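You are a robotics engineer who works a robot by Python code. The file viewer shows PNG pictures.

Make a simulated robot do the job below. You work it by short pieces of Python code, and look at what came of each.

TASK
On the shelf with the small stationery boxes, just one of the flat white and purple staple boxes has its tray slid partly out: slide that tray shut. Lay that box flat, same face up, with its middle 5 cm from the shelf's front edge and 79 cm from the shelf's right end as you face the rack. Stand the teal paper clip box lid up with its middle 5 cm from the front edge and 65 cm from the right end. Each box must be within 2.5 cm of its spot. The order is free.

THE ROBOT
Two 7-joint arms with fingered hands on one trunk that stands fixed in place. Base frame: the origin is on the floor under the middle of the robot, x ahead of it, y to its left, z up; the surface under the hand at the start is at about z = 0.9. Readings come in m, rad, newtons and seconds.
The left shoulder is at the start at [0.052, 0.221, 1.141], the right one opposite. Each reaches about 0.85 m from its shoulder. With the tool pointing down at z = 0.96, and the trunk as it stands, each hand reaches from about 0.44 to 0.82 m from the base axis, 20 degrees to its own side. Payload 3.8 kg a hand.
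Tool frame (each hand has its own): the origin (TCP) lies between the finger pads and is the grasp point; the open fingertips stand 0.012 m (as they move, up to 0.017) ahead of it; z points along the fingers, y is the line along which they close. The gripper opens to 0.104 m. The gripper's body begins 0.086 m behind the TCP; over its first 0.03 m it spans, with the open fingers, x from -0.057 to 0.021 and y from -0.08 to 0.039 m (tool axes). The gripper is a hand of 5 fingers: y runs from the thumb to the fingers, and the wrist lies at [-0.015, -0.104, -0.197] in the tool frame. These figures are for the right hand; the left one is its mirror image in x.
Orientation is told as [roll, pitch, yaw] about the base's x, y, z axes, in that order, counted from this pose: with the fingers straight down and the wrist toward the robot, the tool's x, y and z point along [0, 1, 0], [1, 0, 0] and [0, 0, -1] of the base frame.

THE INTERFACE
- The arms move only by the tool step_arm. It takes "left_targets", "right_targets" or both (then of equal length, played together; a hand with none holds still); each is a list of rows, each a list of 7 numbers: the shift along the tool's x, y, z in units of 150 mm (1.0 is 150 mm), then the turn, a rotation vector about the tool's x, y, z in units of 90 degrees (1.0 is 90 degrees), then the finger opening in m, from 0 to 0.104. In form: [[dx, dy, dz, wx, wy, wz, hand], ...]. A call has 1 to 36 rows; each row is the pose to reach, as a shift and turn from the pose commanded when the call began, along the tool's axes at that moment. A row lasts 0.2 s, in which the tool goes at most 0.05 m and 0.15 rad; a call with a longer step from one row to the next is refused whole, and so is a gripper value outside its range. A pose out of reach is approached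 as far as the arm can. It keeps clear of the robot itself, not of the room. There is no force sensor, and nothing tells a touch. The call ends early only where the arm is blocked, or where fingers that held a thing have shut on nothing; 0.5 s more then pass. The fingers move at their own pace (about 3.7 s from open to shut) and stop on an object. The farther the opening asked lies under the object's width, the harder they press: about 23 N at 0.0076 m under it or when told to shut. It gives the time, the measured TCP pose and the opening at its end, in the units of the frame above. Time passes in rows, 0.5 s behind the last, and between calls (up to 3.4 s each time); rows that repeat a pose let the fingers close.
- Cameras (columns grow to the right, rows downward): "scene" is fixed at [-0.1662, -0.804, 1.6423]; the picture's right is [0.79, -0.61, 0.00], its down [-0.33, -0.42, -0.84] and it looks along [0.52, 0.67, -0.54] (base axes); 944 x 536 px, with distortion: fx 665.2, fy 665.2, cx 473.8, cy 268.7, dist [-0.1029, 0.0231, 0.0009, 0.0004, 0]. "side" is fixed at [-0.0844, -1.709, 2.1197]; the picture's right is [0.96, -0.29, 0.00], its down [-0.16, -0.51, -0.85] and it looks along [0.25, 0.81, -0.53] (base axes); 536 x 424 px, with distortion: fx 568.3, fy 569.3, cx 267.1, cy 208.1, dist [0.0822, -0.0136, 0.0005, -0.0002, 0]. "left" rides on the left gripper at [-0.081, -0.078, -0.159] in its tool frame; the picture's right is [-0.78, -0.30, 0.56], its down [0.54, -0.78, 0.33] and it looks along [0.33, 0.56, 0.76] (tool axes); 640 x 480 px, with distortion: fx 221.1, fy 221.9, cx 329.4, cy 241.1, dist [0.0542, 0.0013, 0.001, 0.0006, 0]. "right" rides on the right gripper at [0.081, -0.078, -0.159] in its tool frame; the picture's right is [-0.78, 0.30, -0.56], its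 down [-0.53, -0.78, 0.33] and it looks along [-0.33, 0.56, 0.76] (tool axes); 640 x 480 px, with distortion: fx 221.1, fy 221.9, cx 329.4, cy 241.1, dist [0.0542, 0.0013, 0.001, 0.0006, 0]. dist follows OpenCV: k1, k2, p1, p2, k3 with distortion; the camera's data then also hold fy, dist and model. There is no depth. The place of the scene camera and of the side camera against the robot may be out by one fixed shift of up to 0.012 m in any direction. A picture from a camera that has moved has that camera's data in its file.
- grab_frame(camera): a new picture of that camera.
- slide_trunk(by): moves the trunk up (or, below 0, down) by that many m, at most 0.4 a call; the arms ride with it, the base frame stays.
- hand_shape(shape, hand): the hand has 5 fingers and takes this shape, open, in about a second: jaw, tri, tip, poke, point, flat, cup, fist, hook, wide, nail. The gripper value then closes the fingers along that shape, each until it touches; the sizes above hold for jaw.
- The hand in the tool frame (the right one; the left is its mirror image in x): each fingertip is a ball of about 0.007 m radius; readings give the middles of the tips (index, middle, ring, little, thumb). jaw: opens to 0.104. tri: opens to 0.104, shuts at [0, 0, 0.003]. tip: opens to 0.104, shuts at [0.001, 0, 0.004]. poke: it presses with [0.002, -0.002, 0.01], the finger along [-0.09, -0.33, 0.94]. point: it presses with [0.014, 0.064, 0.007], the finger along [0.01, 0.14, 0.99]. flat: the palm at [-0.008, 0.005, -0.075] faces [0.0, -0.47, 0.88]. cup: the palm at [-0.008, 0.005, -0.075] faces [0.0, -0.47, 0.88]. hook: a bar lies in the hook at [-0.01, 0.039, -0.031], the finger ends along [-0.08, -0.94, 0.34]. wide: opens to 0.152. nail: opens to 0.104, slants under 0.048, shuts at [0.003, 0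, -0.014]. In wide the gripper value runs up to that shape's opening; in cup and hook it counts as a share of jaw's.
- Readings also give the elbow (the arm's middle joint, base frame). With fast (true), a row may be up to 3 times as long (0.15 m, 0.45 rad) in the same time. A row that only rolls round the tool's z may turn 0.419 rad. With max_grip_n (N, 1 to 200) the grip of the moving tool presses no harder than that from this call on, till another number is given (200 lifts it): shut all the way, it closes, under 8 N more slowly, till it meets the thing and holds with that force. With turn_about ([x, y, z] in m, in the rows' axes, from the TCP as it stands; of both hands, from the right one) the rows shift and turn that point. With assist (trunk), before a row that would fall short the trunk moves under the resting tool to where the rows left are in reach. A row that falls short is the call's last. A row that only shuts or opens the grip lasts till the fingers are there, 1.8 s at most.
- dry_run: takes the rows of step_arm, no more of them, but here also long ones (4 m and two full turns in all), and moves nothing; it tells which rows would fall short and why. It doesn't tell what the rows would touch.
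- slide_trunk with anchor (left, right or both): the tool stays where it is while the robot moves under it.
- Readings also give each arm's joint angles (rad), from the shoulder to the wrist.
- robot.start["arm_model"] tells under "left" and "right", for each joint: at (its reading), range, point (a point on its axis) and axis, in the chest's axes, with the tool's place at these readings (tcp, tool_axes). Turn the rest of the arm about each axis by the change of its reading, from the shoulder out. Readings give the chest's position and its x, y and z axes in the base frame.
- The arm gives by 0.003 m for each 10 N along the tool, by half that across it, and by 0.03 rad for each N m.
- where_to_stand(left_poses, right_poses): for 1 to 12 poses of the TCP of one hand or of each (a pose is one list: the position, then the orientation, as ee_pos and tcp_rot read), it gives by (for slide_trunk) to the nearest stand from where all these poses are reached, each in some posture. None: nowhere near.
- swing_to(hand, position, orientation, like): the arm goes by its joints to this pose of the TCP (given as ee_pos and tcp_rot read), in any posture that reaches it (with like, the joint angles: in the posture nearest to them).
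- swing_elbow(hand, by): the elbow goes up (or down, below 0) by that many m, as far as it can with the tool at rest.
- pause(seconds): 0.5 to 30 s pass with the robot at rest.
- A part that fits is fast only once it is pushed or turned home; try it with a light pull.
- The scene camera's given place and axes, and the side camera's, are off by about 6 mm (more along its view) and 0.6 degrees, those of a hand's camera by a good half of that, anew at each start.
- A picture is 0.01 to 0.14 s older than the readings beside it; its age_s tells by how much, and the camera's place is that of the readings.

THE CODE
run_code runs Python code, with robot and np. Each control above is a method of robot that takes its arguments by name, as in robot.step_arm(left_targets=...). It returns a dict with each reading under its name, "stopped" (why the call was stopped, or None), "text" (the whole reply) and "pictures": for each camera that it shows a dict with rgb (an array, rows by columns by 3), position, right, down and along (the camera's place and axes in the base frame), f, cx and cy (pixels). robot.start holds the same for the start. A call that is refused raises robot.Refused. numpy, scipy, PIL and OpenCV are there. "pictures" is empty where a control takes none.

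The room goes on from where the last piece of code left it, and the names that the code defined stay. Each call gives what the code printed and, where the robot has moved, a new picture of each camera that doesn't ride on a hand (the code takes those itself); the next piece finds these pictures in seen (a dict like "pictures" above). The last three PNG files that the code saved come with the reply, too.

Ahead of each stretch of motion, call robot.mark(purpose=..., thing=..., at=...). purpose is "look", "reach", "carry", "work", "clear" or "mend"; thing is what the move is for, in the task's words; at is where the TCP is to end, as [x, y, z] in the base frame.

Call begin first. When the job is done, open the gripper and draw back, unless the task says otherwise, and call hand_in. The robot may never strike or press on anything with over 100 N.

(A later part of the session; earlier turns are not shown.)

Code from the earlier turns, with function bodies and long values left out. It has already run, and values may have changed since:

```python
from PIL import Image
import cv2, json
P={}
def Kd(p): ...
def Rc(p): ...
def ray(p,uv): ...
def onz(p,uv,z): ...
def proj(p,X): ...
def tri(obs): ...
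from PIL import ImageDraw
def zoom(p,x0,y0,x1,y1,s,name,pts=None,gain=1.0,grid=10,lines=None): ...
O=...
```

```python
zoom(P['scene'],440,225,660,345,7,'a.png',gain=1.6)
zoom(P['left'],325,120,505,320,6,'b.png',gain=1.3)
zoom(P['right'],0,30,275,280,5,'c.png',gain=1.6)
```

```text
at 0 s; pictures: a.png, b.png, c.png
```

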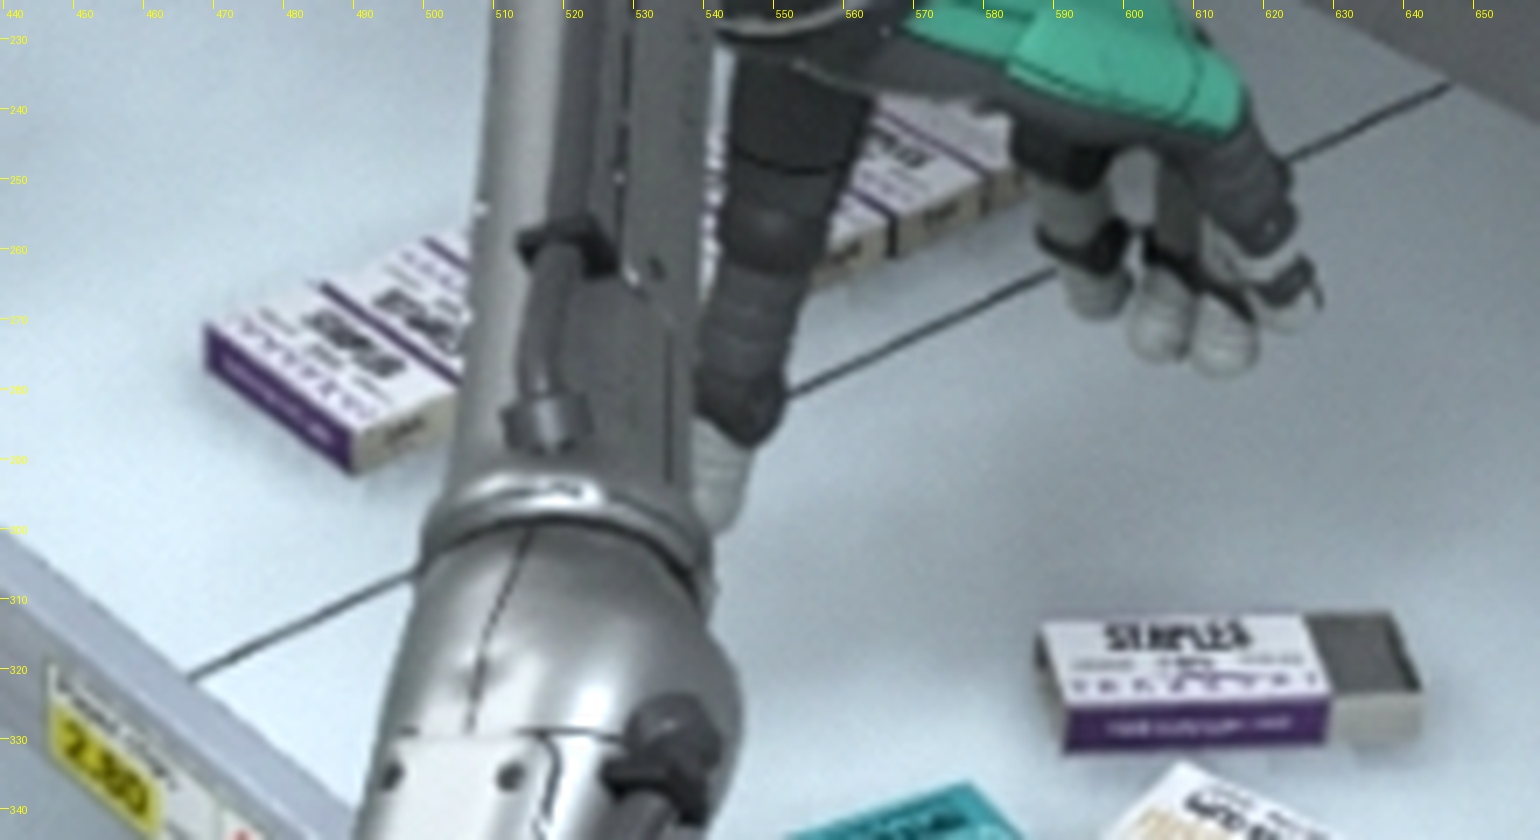

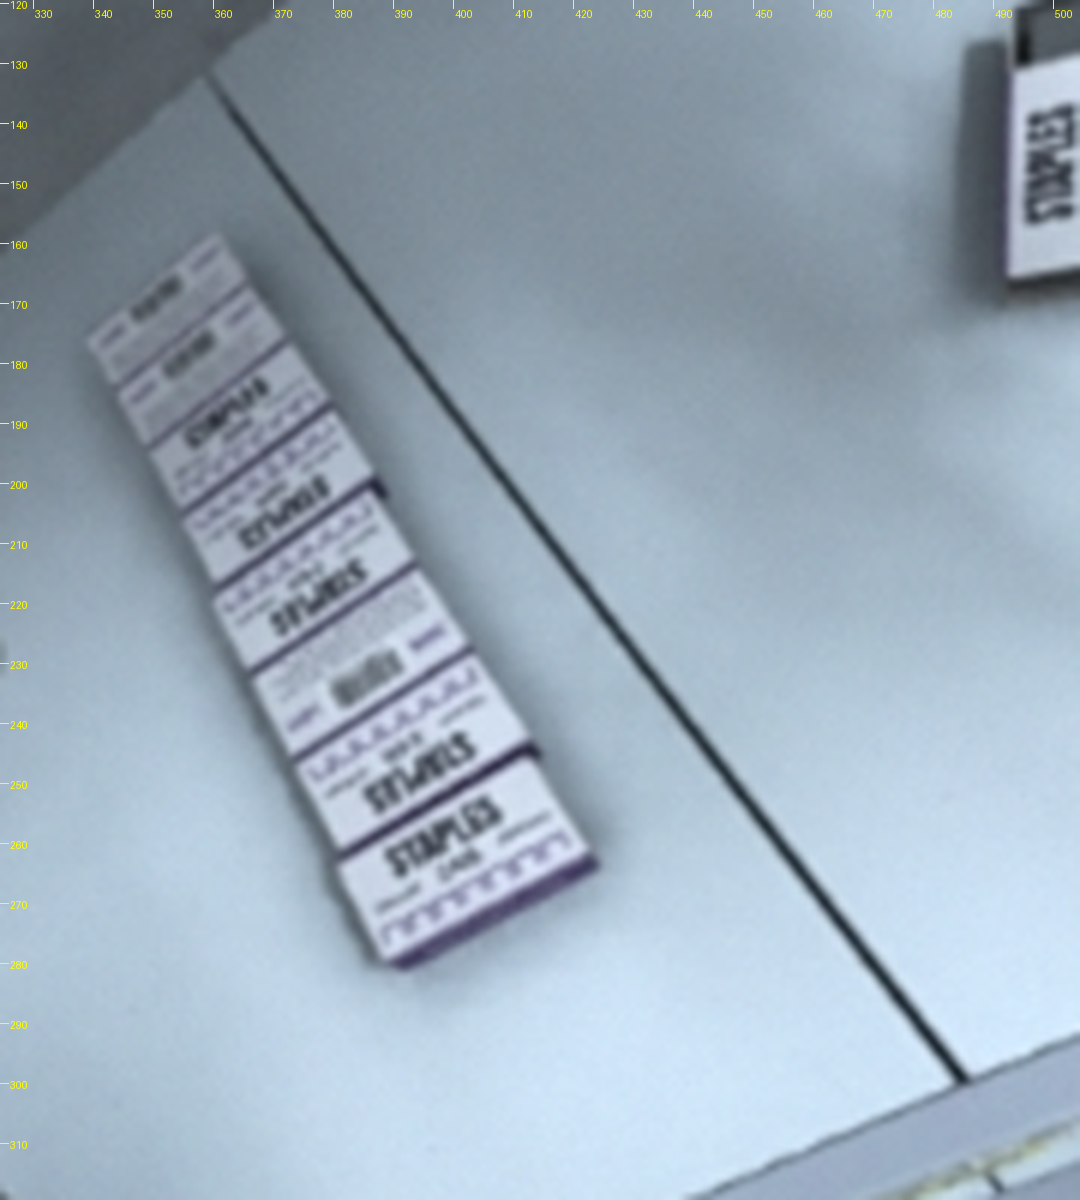

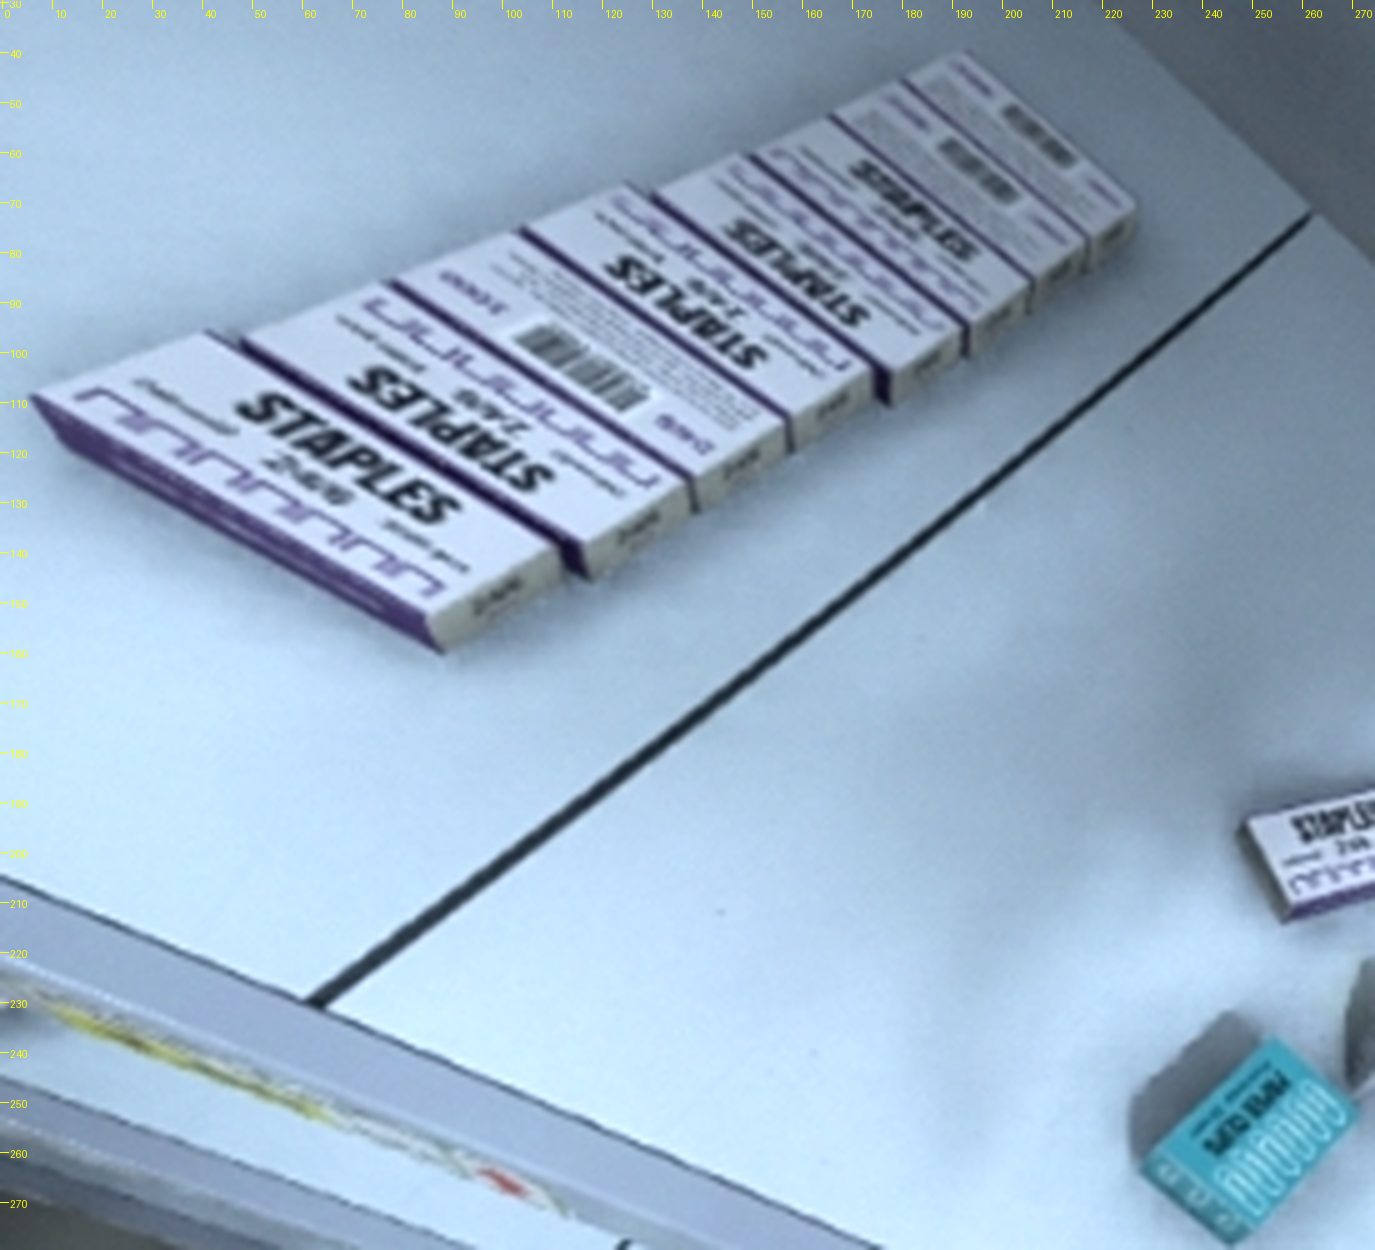

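```python
def tips(r,h):
    from scipy.spatial.transform import Rotation as Ro
    R=Ro.from_euler('xyz',r[h+'_tcp_rot']).as_matrix()@R0
    return np.array(r[h+'_ee_pos'])+np.array(r[h+'_fingertips'])@R.T
R0=np.array([[0,1,0],[1,0,0],[0,0,-1.]]).T
TL=tips(robot.start,'left');TR=tips(robot.start,'right')
zoom(P['scene'],280,110,490,250,7,'a.png',gain=1.8,pts=proj(P['scene'],TL))
zoom(P['left'],255,195,385,385,6,'b.png',gain=1.5,pts=proj(P['left'],TL))
zoom(P['right'],270,195,400,385,6,'c.png',gain=1.8,pts=proj(P['right'],TR))
for c in P: print(c,proj(P[c],TL),proj(P[c],TR))
```

```text
scene [[470.5456 175.7434]
 [464.465  172.9785]
 [459.2299 167.3811]
 [453.2347 155.2822]
 [412.5235 191.9837]] [[595.6242 282.2023]
 [604.6259 287.3266]
 [614.0484 290.4649]
 [622.6195 284.3246]
 [539.2792 312.8331]]
side [[274.4126 161.8194]
 [272.9985 159.9108]
 [271.898  156.7297]
 [270.1558 150.4687]
 [242.951  165.268 ]] [[299.4716 220.1498]
 [301.6009 222.9959]
 [303.589  224.9017]
 [304.8028 222.4535]
 [265.4476 226.9368]]
left [[319.9501 229.6158]
 [307.1269 239.5897]
 [292.0103 246.0349]
 [268.622  249.5691]
 [357.4643 359.8845]] [[ 893.81    -77.5759]
 [ 969.0767 -125.3371]
 [1094.5526 -208.1126]
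 [1433.9325 -451.1959]
 [2762.9032 -277.4957]]
right [[   -566.3228    -682.4764]
 [   -823.7068    -919.4293]
 [  -1334.8238   -1442.546 ]
 [  -4150.9807   -4504.0762]
 [-103267.6467  -53128.8738]] [[338.1714 229.2355]
 [350.3381 237.4742]
 [364.9144 245.0357]
 [388.3892 248.6087]
 [300.3537 355.3308]]
at 0 s; pictures: a.png, b.png, c.png
```

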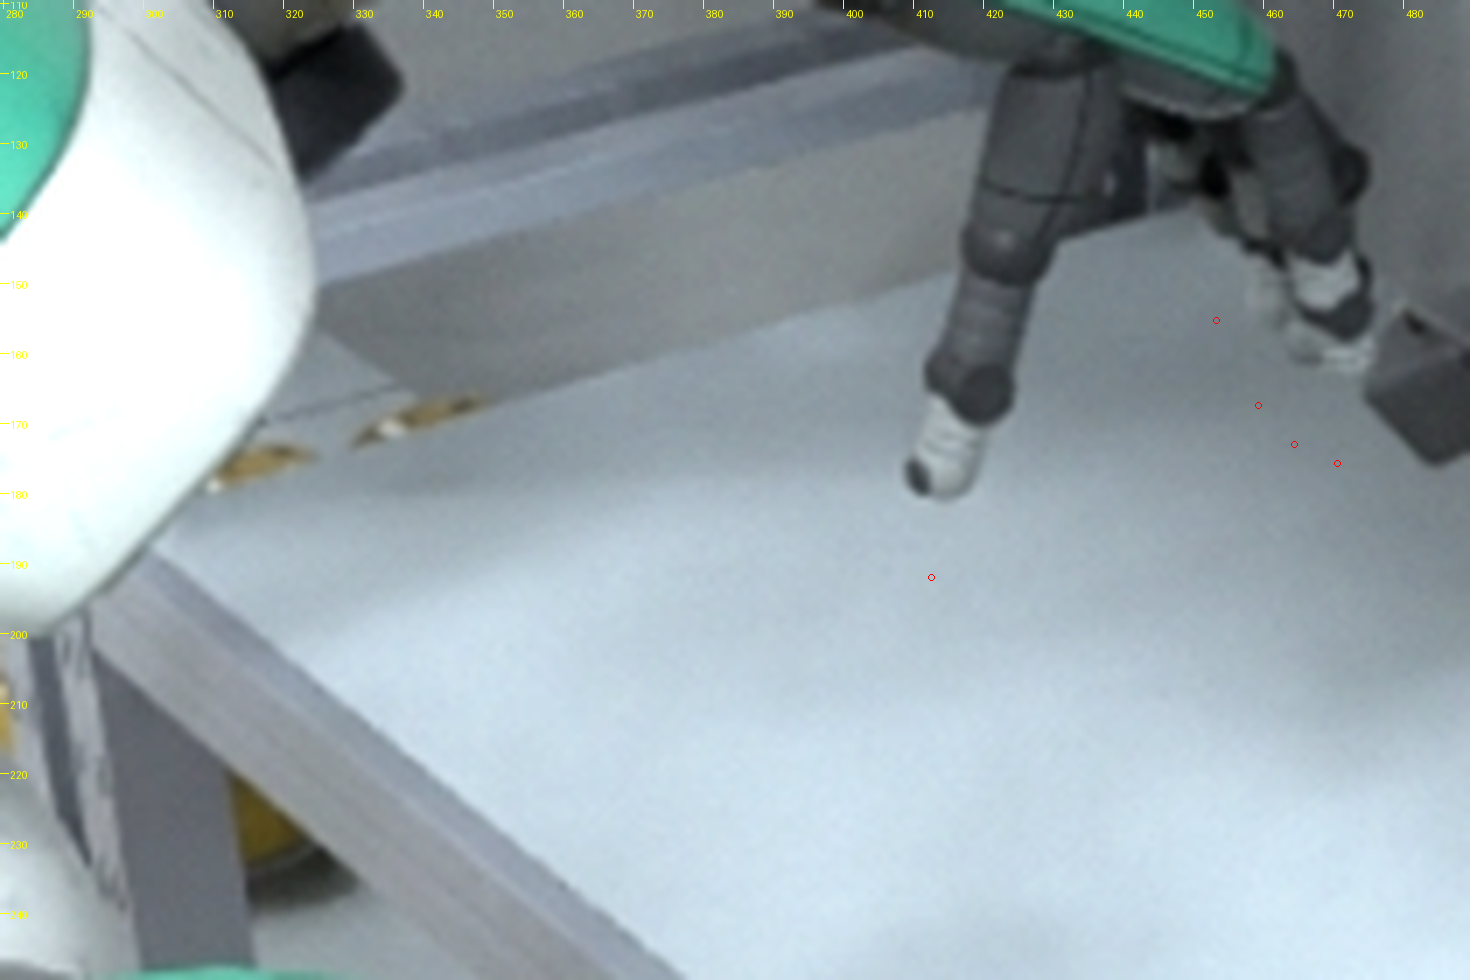

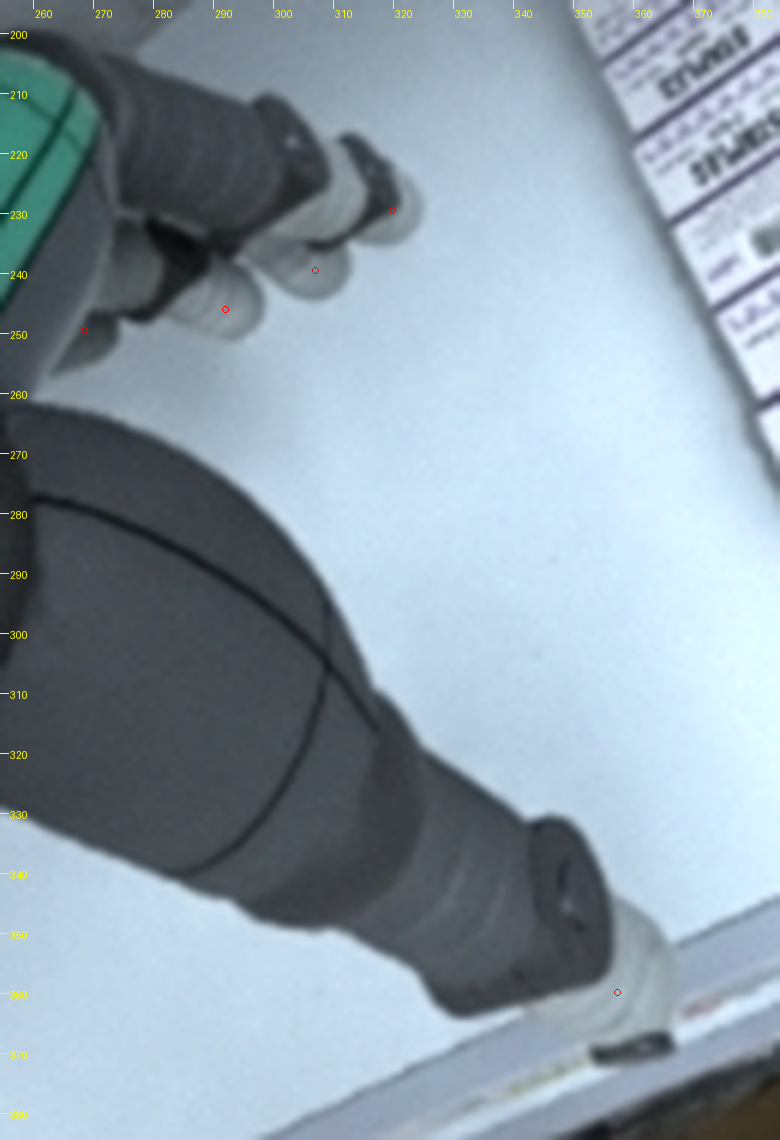

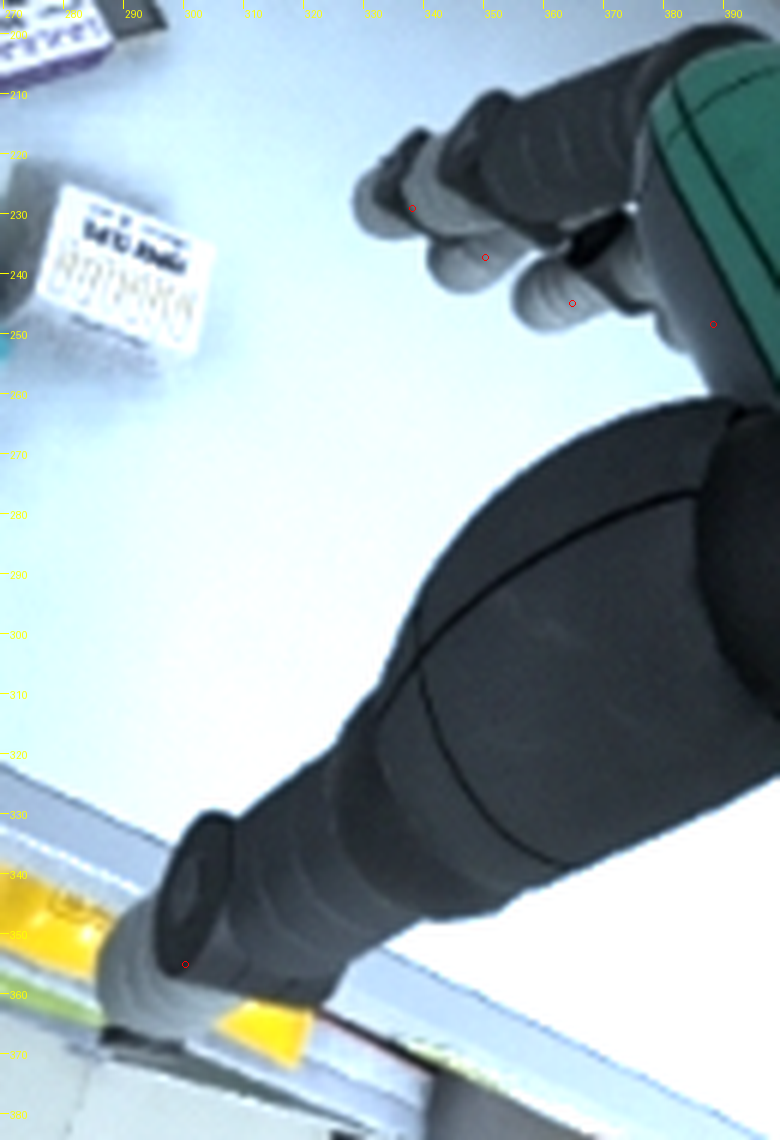

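```python
from scipy.spatial.transform import Rotation as Ro
from scipy.optimize import least_squares
O.update({
'R1':dict(scene=(468.8,270.8),left=(388.7,279.7),right=(5.3,108.3),side=(277.5,216.2)),
'R2':dict(scene=(489.9,286.2),left=(423.2,261.5),right=(85.1,152.5),side=(283.2,225.3)),
'R2b':dict(scene=(489.9,292.5),left=(424.8,263.8),right=(88.3,160.7),side=(283.5,228.2)),
'R1b':dict(scene=(468.8,276.8),left=(391.5,281.5),right=(11.9,118.7)),
'R3':dict(left=(360.7,158.2),right=(226.9,70.1)),
'R4':dict(left=(338.3,176),right=(191.5,39.5)),
'seamF':dict(scene=(466.4,321.6),left=(485.3,299.8),right=(62.1,230.5),side=(264.2,238.5)),
'seamB':dict(scene=(646.6,236.9),left=(358.7,131.5),right=(262.1,71.9)),
'W1':dict(scene=(608.4,333),left=(564.75,136),right=(280.2,225)),
'W2':dict(scene=(634.9,345.6),left=(606.4,101.75),right=(305.5,235)),
'W3':dict(scene=(623.8,357.4),right=(302,253.3)),
'W4':dict(scene=(596.6,344.1),left=(598.9,145.4),right=(275.6,243)),
'T3b':dict(scene=(588.5,362),side=(307.5,268)),
})
for k,uv in dict(T1=(291.5,256),T2=(306.2,255),T4b=(292.5,269),Bb=(318.8,256.2),B=(319,252.5),C=(337.7,256.3),D=(339.7,250.7),A=(321.3,247)).items(): O[k]['side']=uv
KN=[('scene',TL[4],(414.1,176.1)),('scene',TR[4],(540.8,296.4)),('scene',TR[0],(595.9,265.9)),('scene',TR[1],(605.2,271.4)),('scene',TR[2],(614.4,274.1)),('scene',TR[3],(622.8,267.8)),('scene',TL[0],(471.6,158.8)),
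('side',TR[4],(268.7,227)),('side',TL[4],(247.5,165.3)),('side',TL[0],(279,162)),('side',TR[2],(307.5,224.5)),
('left',TL[0],(319.2,229.2)),('left',TL[1],(306.8,238.5)),('left',TL[2],(292.2,245)),('left',TL[4],(358.2,358.7)),
('right',TR[0],(334.3,228.3)),('right',TR[1],(346.7,237.3)),('right',TR[2],(361.2,243.5)),('right',TR[4],(295,357))]
cams=['scene','side','left','right']
def adj(p,d):
    q=dict(p);R=Rc(p); Rn=Ro.from_rotvec(d[3:]).as_matrix()@R
    q['position']=np.array(p['position'])+R.T@d[:3]; q['right'],q['down'],q['along']=Rn; return q
names=list(O)
X0=np.array([tri([(P[c],uv) for c,uv in O[k].items()])[0] for k in names])
groups=[['Bb','T1b','T4b','T3b','R1b','R2b','seamF','seamB'],['A','B','C','D','R1','R2','R3','R4'],['T1','T2','T3','T4'],['W1','W2','W3','W4']]
def res(x,verbose=False):
    Q={c:adj(P[c],x[6*i:6*i+6]) for i,c in enumerate(cams)}
    X=x[24:].reshape(-1,3); r=[]
    for i,c in enumerate(cams):
        sp,sr=(0.009,0.011) if i<2 else (0.0035,0.007)
        r+=list(x[6*i:6*i+3]/sp)+list(x[6*i+3:6*i+6]/sr)
    for k,Xk in zip(names,X):
        for c,uv in O[k].items():
            e=proj(Q[c],Xk)[0]-uv; r+=list(e/0.5)
            if verbose and abs(e).max()>0.9: print(k,c,e)
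    for c,Xk,uv in KN:
        e=proj(Q[c],Xk)[0]-uv; r+=list(e/(1.0 if c in('scene','side') else 1.5))
        if verbose: print(c,e.round(1),end=';')
    for g in groups:
        z=np.array([X[names.index(k)][2] for k in g]); r+=list((z-z.mean())/0.0005)
    return np.array(r)
s=least_squares(res,np.r_[np.zeros(24),X0.ravel()],x_scale=0.01)
res(s.x,True);print(s.cost)
DC={c:s.x[6*i:6*i+6] for i,c in enumerate(cams)};print(DC)
Q={c:adj(P[c],DC[c]) for c in cams}
XX=dict(zip(names,s.x[24:].reshape(-1,3)))
cov=np.linalg.inv(s.jac.T@s.jac);sd=np.sqrt(np.diag(cov))[24:].reshape(-1,3)
for k,d in zip(names,sd): print(k,XX[k],d)
```

```text
scene [-0.1 -0.2];scene [-1.1 -0.8];scene [0.2 0.2];scene [-0.2 -0.2];scene [-0.   0.2];scene [0.2 0.2];scene [0.4 1.6];side [0.5 0.3];side [-0.3  0.4];side [-0.4  0.5];side [-0.2  1. ];left [ 0.2 -0.3];left [-0.2  0.5];left [-0.7  0.4];left [-0.9  0.4];right [0.7 0.6];right [ 0.6 -0.2];right [0.8 1.1];right [ 1.  -1.4];22.631550471284303
{'scene': array([-0.0011,  0.0122, -0.0032,  0.0129,  0.0002,  0.0068]), 'side': array([-0.0002,  0.0046, -0.0023, -0.0032,  0.0067,  0.007 ]), 'left': array([-0.    , -0.    ,  0.0003,  0.0031, -0.0023, -0.0026]), 'right': array([ 0.0038, -0.0006,  0.0007,  0.0039,  0.0028, -0.0036])}
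A [ 0.5767 -0.1799  0.9145] [0.0013 0.0009 0.0014]
B [ 0.5566 -0.2092  0.9146] [0.0012 0.0008 0.0014]
C [ 0.613  -0.2476  0.9147] [0.0014 0.001  0.0014]
D [ 0.6334 -0.2188  0.9146] [0.0015 0.001  0.0014]
E [ 0.6534 -0.2319  0.9133] [0.0017 0.001  0.0017]
F [ 0.6334 -0.2607  0.9142] [0.0016 0.001  0.0016]
Bb [ 0.5566 -0.21    0.8994] [0.0014 0.001  0.0014]
T1 [ 0.452  -0.2154  0.9277] [0.0009 0.0007 0.0012]
T2 [ 0.5024 -0.2263  0.9281] [0.0011 0.0008 0.0013]
T3 [ 0.4947 -0.2638  0.9282] [0.0011 0.0008 0.0013]
T4 [ 0.4434 -0.252   0.9279] [0.001  0.0009 0.0013]
T1b [ 0.4521 -0.2158  0.8995] [0.001  0.0008 0.0014]
T4b [ 0.4436 -0.2528  0.8994] [0.0011 0.0009 0.0014]
seamF [ 0.4004 -0.0499  0.8991] [0.001  0.0009 0.0014]
seamB [ 0.8991 -0.0474  0.8993] [0.0033 0.0016 0.0015]
R1 [0.4898 0.0613 0.9145] [0.0012 0.0013 0.0014]
R2 [ 0.4894 -0.0068  0.9147] [0.0011 0.001  0.0014]
R2b [ 0.4893 -0.0068  0.8994] [0.0012 0.001  0.0014]
R1b [0.4895 0.0617 0.8994] [0.0013 0.0013 0.0015]
R3 [ 0.7962 -0.0144  0.9146] [0.0027 0.0015 0.0014]
R4 [0.7959 0.0539 0.9145] [0.0028 0.0017 0.0014]
W1 [ 0.5481 -0.2532  0.9291] [0.0012 0.0008 0.0013]
W2 [ 0.5592 -0.3041  0.9295] [0.0013 0.0009 0.0013]
W3 [ 0.5221 -0.3122  0.9292] [0.0013 0.001  0.0013]
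W4 [ 0.5118 -0.2612  0.9291] [0.0011 0.0008 0.0013]
T3b [ 0.4952 -0.2627  0.8994] [0.0015 0.0013 0.0015]
at 0 s; pictures: none, as the robot has not moved
```

```python
def ortho(p,x0,x1,y0,y1,z,res_,name=None,gain=1.3,grid=0.05,polys=None):
    xs=np.arange(x1,x0,-res_);ys=np.arange(y1,y0,-res_)
    Y,Xg=np.meshgrid(ys,xs)
    Pt=np.c_[Xg.ravel(),Y.ravel(),np.full(Y.size,z)]
    Xc=(Pt-p['position'])@Rc(p).T; x=Xc[:,0]/Xc[:,2];y=Xc[:,1]/Xc[:,2];r2=x*x+y*y
    k1,k2,p1,p2,k3=p['dist'];f=1+k1*r2+k2*r2*r2
    u=p['f']*(x*f+2*p1*x*y+p2*(r2+2*x*x))+p['cx'];v=p['fy']*(y*f+p1*(r2+2*y*y)+2*p2*x*y)+p['cy']
    u[Xc[:,2]<0.02]=-9
    im=cv2.remap(p['rgb'],u.reshape(Y.shape).astype(np.float32),v.reshape(Y.shape).astype(np.float32),cv2.INTER_CUBIC)
    I=Image.fromarray(np.clip(im*float(gain),0,255).astype(np.uint8));D=ImageDraw.Draw(I)
    for x in np.arange(np.ceil(x0/grid)*grid,x1,grid):
        V=(x1-x)/res_;D.line([(0,V),(12,V)],fill='red');D.text((14,V-5),f'{x:.2f}',fill='red')
        for y in np.arange(np.ceil(y0/grid)*grid,y1,grid):
            U=(y1-y)/res_;D.line([(U-2,V),(U+2,V)],fill='red');D.line([(U,V-2),(U,V+2)],fill='red')
    for y in np.arange(np.ceil(y0/grid)*grid,y1,grid):
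        U=(y1-y)/res_;D.line([(U,0),(U,12)],fill='red');D.text((U+2,12),f'{y:.2f}',fill='red')
    for pl in (polys or []):
        D.line([((y1-q[1])/res_,(x1-q[0])/res_) for q in list(pl)+[pl[0]]],fill='lime')
    if name:I.save(name)
    return I
ortho(Q['side'],0.3,1.0,-1.05,0.85,0.8995,0.00125,'a.png',grid=0.1)
ortho(Q['scene'],0.3,1.0,-1.05,0.85,0.8995,0.00125,'b.png',grid=0.1)
a=ortho(Q['right'],0.3,1.0,-1.05,0.85,0.8995,0.00125,grid=0.1)
b=ortho(Q['left'],0.3,1.0,-1.05,0.85,0.8995,0.00125,grid=0.1)
Image.fromarray(np.vstack([a,b])).save('c.png')
```

```text
at 0 s; pictures: a.png, b.png, c.png
```

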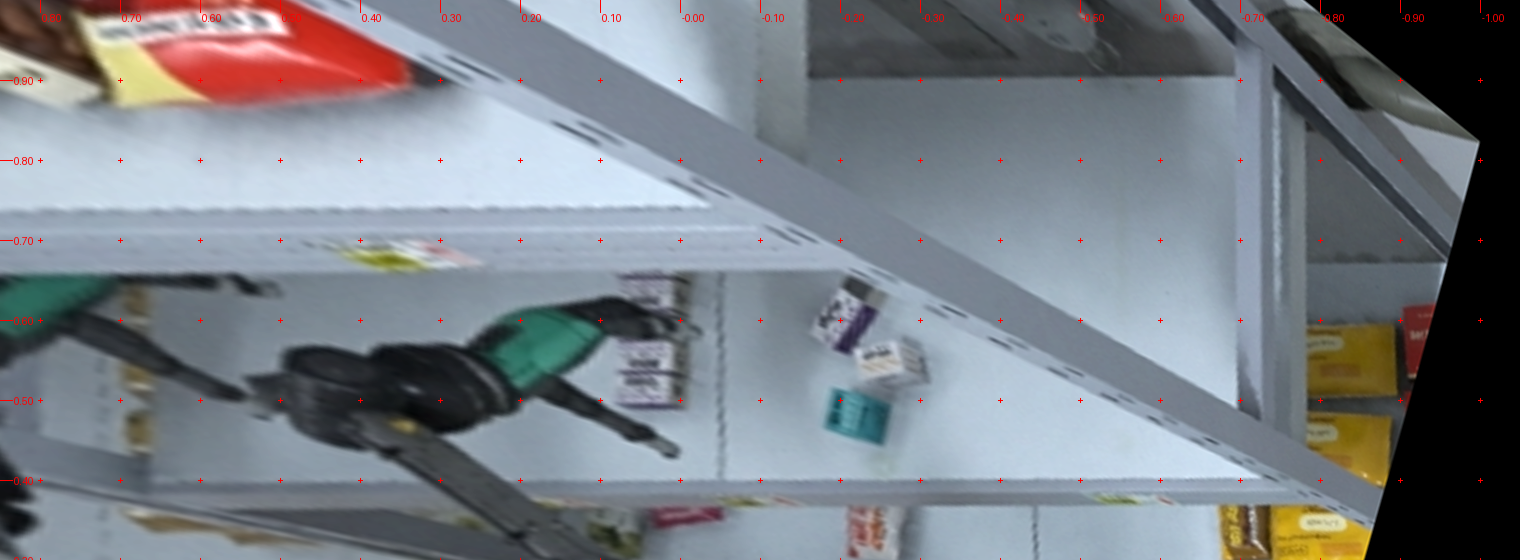

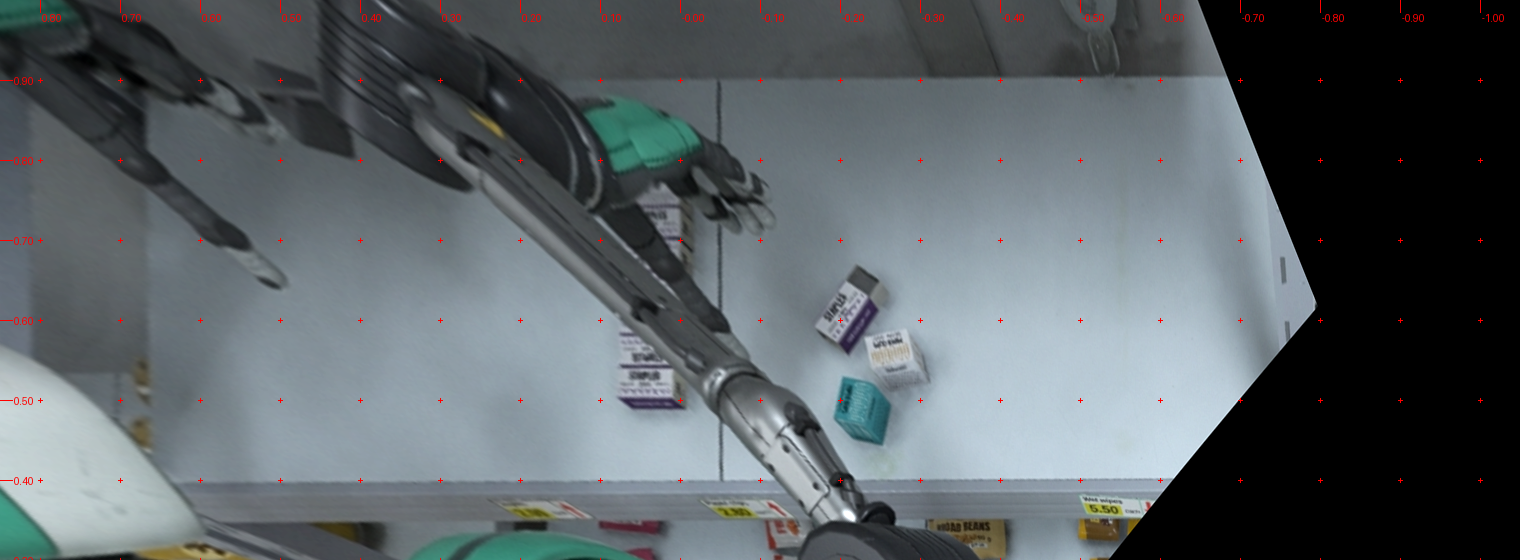

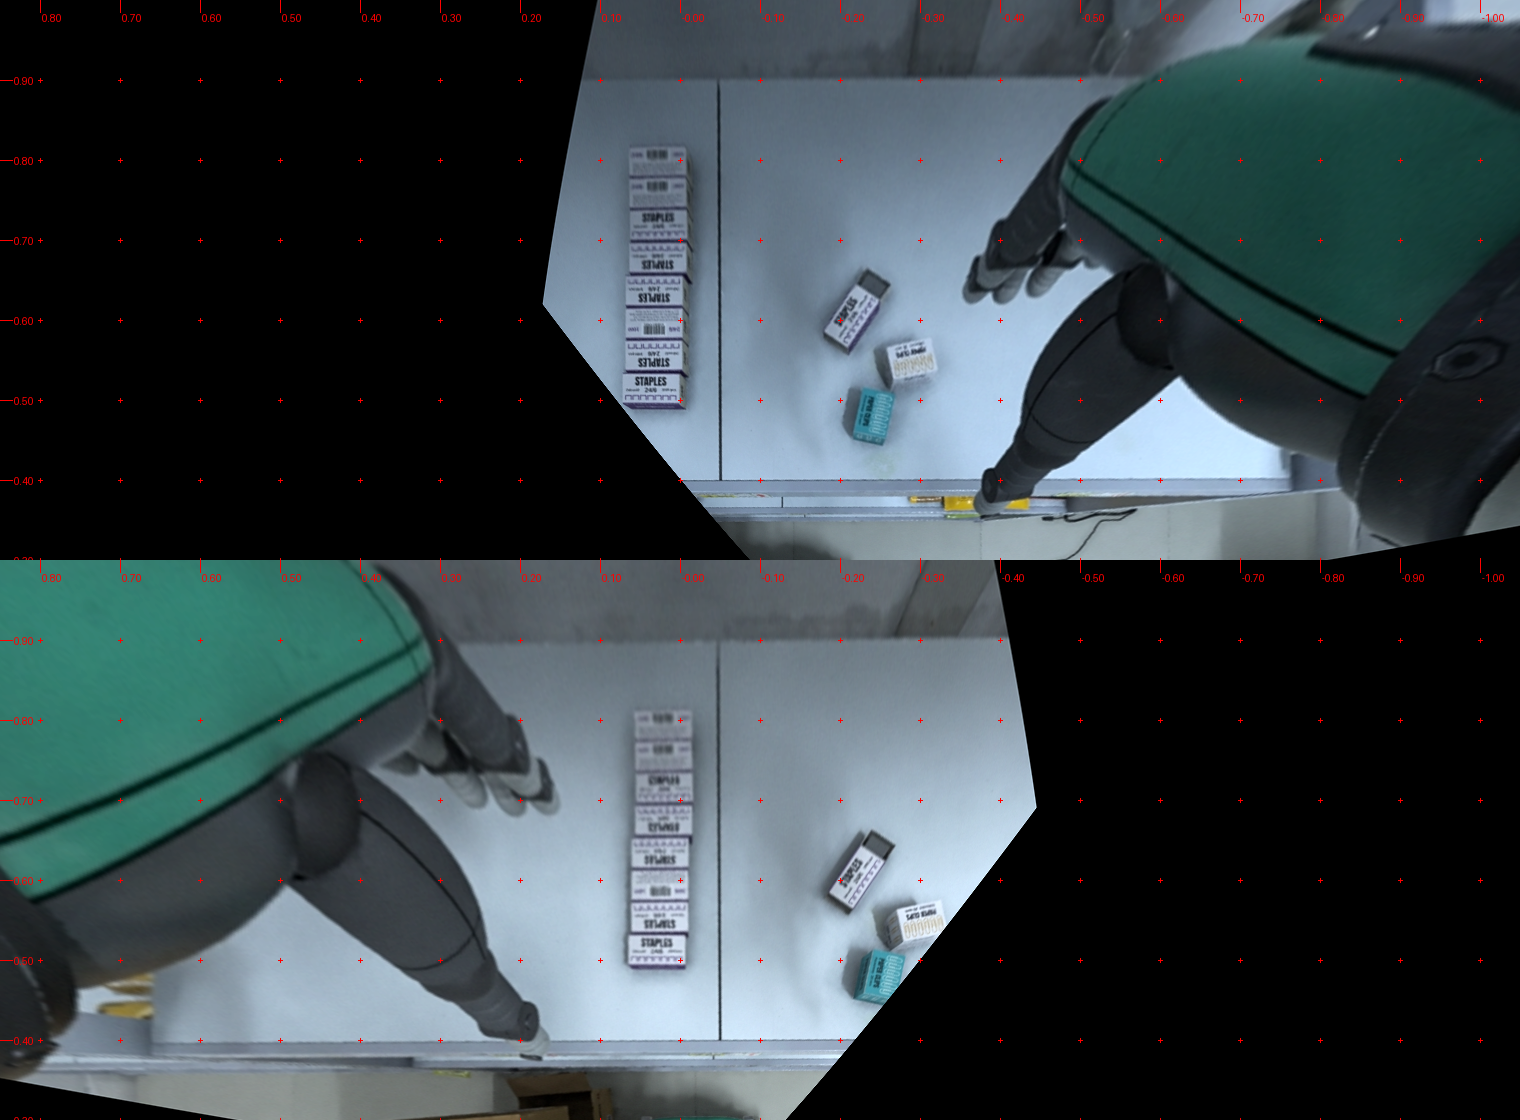

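```python
a=ortho(Q['right'],0.34,0.5,-0.86,-0.6,0.8995,0.0004,grid=0.02,gain=1.1)
b=ortho(Q['left'],0.34,0.5,0.5,0.76,0.8995,0.0004,grid=0.02)
c=ortho(Q['right'],0.34,0.5,-0.26,0.0,0.8995,0.0004,grid=0.02)
d=ortho(Q['scene'],0.34,0.5,-0.16,0.10,0.8995,0.0004,grid=0.02)
f=lambda i:np.array(i)[:399,:649]
Image.fromarray(np.vstack([np.hstack([f(b),f(a)]),np.hstack([f(c),f(d)])])).save('a.png')
zoom(P['scene'],240,0,760,220,3,'b.png',gain=1.4,grid=20)
def onx(p,uv,x):
    o,v=ray(p,uv); return o+v*(x-o[0])/v[0]
# lines of upper beam
L=[]
for z in (1.35,1.40,1.45):
    pts=proj(Q['scene'],[[0.385,y,z] for y in np.linspace(-0.6,0.6,20)]);L+=list(zip(pts[:-1],pts[1:]))
zoom(P['scene'],240,0,760,220,3,'b.png',gain=1.4,grid=20,lines=L)
zoom(P['side'],160,0,536,300,4,'c.png',gain=1.4,grid=20)
```

```text
at 0 s; pictures: a.png, b.png, c.png
```

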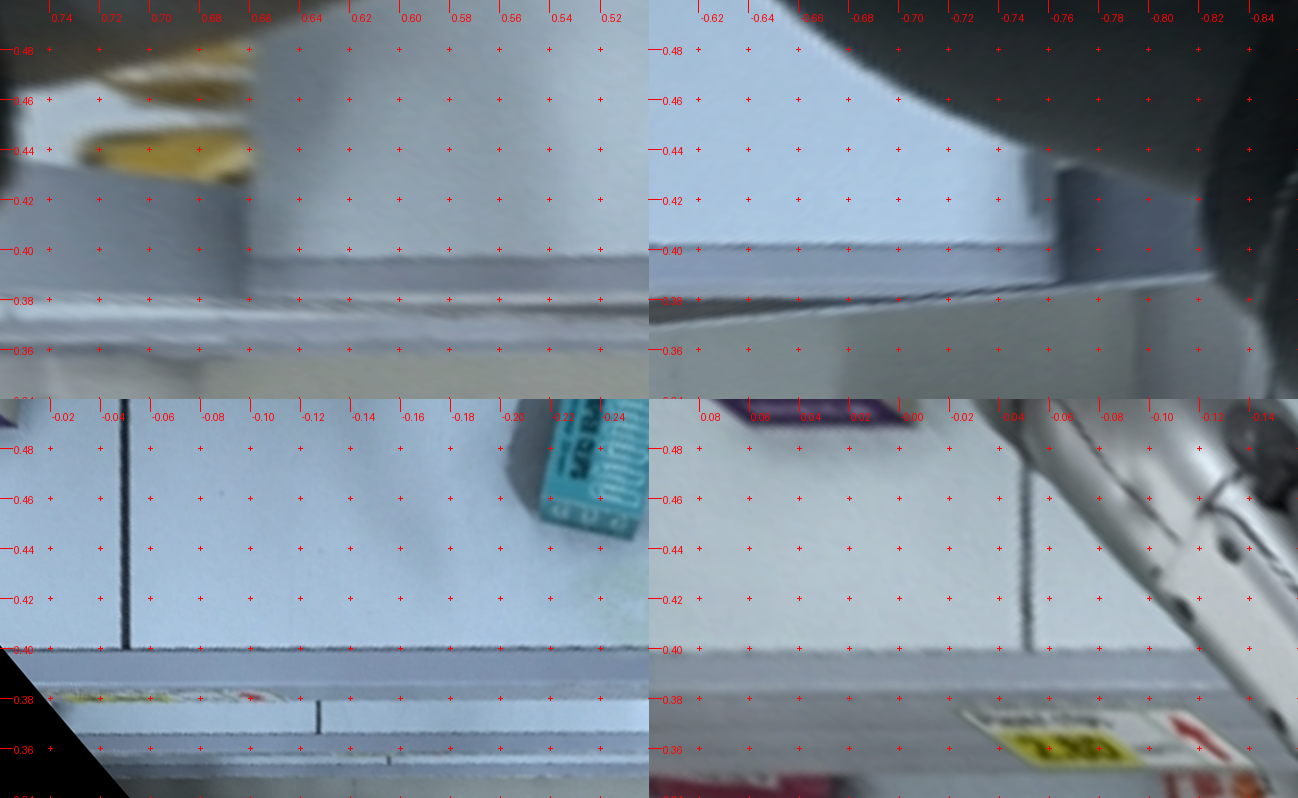

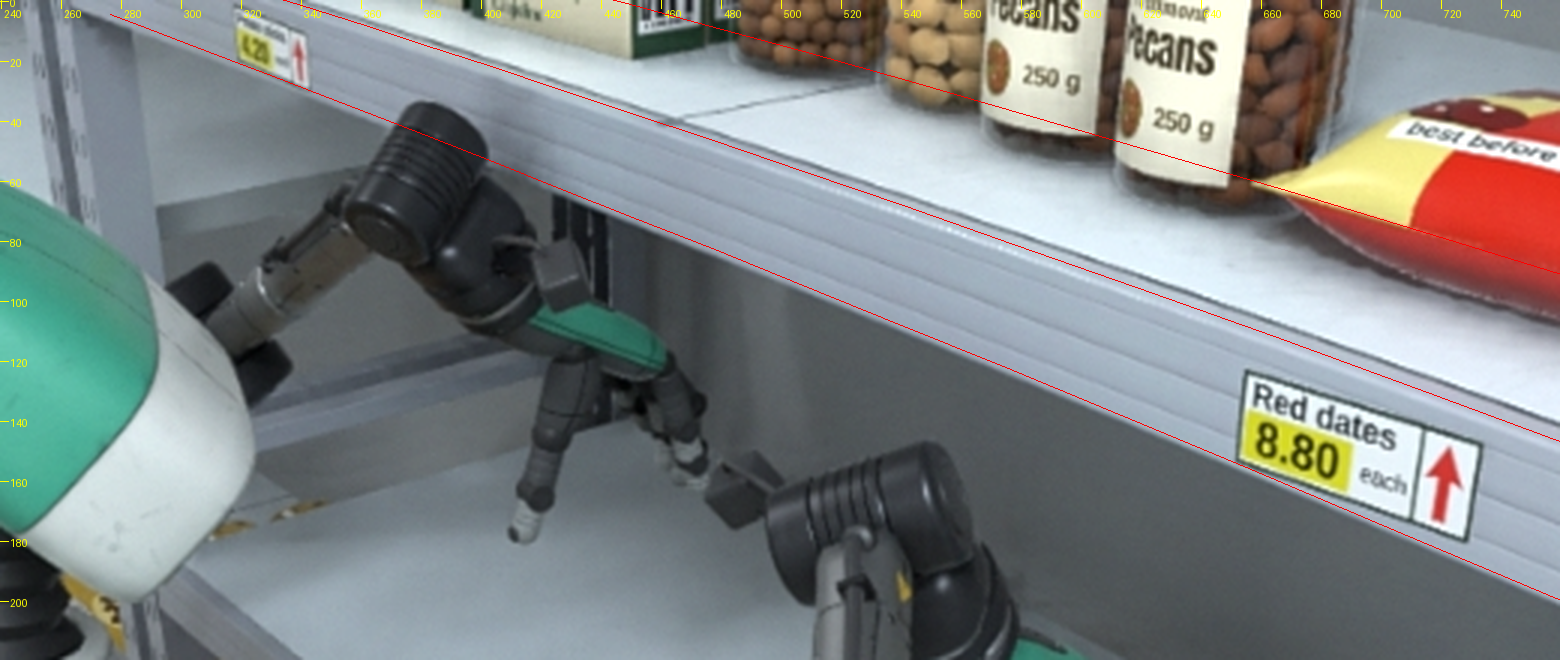

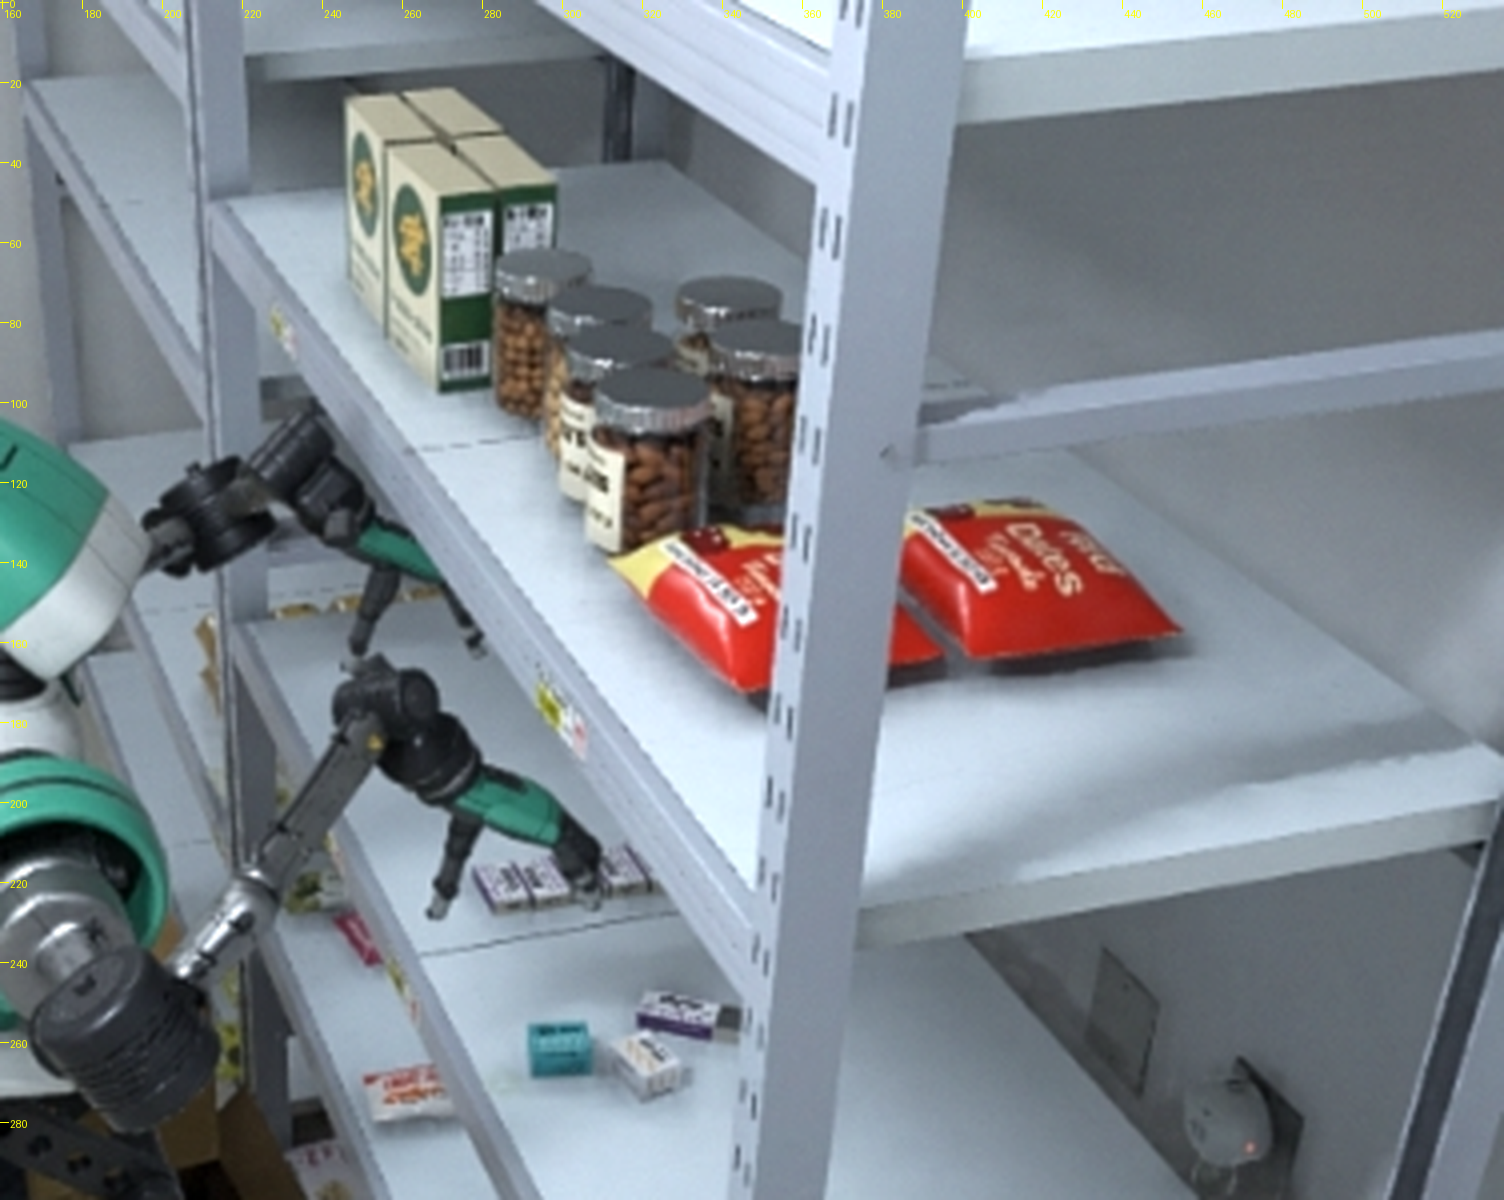

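```python
from scipy.spatial.transform import Slerp
ZS=0.8997
def Rt(yaw,pitch=0,roll=0): return Ro.from_euler('xyz',[roll,pitch,yaw],degrees=True).as_matrix()@R0
def meas(r,h): return np.array(r[h+'_ee_pos']),Ro.from_euler('xyz',r[h+'_tcp_rot']).as_matrix()@R0
CMD={h:[*meas(robot.start,h),0.104] for h in('left','right')}
def path(start,wps):
    # wps: (pos,R,grip,n)
    p,R,g=start;out=[]
    for p1,R1,g1,n in wps:
        p1=np.array(p1,float);sl=Slerp([0,1],Ro.from_matrix([R,R1]))
        for i in range(1,n+1):
            t=i/n;out.append((p+(p1-p)*t,sl(t).as_matrix(),g+(g1-g)*t))
        p,R,g=p1,R1,g1
    return out
def rows(h,poses):
    p0,R_,_=CMD[h]
    return [[*map(float,R_.T@(p-p0)/0.15),*map(float,Ro.from_matrix(R_.T@R).as_rotvec()/(np.pi/2)),float(g)] for p,R,g in poses]
def go(poses,**kw):
    r=robot.step_arm(**{h+'_targets':rows(h,ps) for h,ps in poses.items()},**kw)
    for h,ps in poses.items(): CMD[h]=list(ps[-1])
    print(r['stopped']);print(r['text']);return r
sc=np.mean([XX[k] for k in 'ABCD'],0);u=(XX['C']+XX['D']-XX['A']-XX['B']);u[2]=0;u/=np.linalg.norm(u)
sy=np.degrees(np.arctan2(u[1],u[0]));sg=np.mean([XX[k] for k in 'ABEF'],0)
tc=np.mean([XX[k] for k in['T1','T2','T3','T4']],0);tu=XX['T2']+XX['T3']-XX['T1']-XX['T4'];ty=np.degrees(np.arctan2(tu[1],tu[0]))
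print(sc,sy,sg,(XX['E']+XX['F']-XX['A']-XX['B'])@u/2,tc,ty)
pl=path(CMD['left'],[([0.45,0,1.02],Rt(-15),.104,2),([sg[0],sg[1],0.98],Rt(sy),.104,4),([sg[0],sg[1],0.918],Rt(sy),.104,1),([sg[0],sg[1],0.97],Rt(sy),.104,1),([.44,.028,0.97],Rt(-90),.104,4),([.44,.028,0.918],Rt(-90),.104,1)])
print(robot.dry_run(left_targets=rows('left',pl))['text'])
pr=path(CMD['right'],[([tc[0],tc[1],0.98],Rt(ty+90),.104,4),([tc[0],tc[1],0.92],Rt(ty+90),.104,1),([.44,-.112,0.94],Rt(90),.104,3),([.44,-.112,0.92],Rt(90),.104,1),([.44,-.112,0.98],Rt(90),.104,1),([sg[0],sg[1],0.98],Rt(sy),.104,4),([sg[0],sg[1],0.918],Rt(sy),.104,1),([.44,.028,0.97],Rt(90),.104,4),([.44,.028,0.918],Rt(90),.104,1)])
d=robot.dry_run(right_targets=rows('right',pr));print(d['text'],d.keys())
print(robot.where_to_stand(left_poses=[[sg[0],sg[1],0.918,0,0,np.radians(sy)],[.44,.028,.918,0,0,-np.pi/2]])['text'])
```

```text
[ 0.5949 -0.2139  0.9146] -34.35371376521257 [ 0.605  -0.2204  0.9142] 0.09255067200346022 [ 0.4731 -0.2394  0.928 ] -12.550825892242642
every row is in reach
left fingertips at the last pose, as now bent (base frame): [[0.435, -0.031, 0.915], [0.452, -0.032, 0.914], [0.469, -0.033, 0.918], [0.484, -0.03, 0.937], [0.441, 0.086, 0.916]]
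every row is in reach
right fingertips at the last pose, as now bent (base frame): [[0.433, 0.086, 0.915], [0.45, 0.087, 0.914], [0.467, 0.087, 0.918], [0.482, 0.085, 0.937], [0.439, -0.031, 0.916]] dict_keys(['stopped', 'text', 'every row is in reach', 'right fingertips at the last pose, as now bent (base frame)', 'pictures'])
by: -0.1
at 0 s; pictures: scene, side
```

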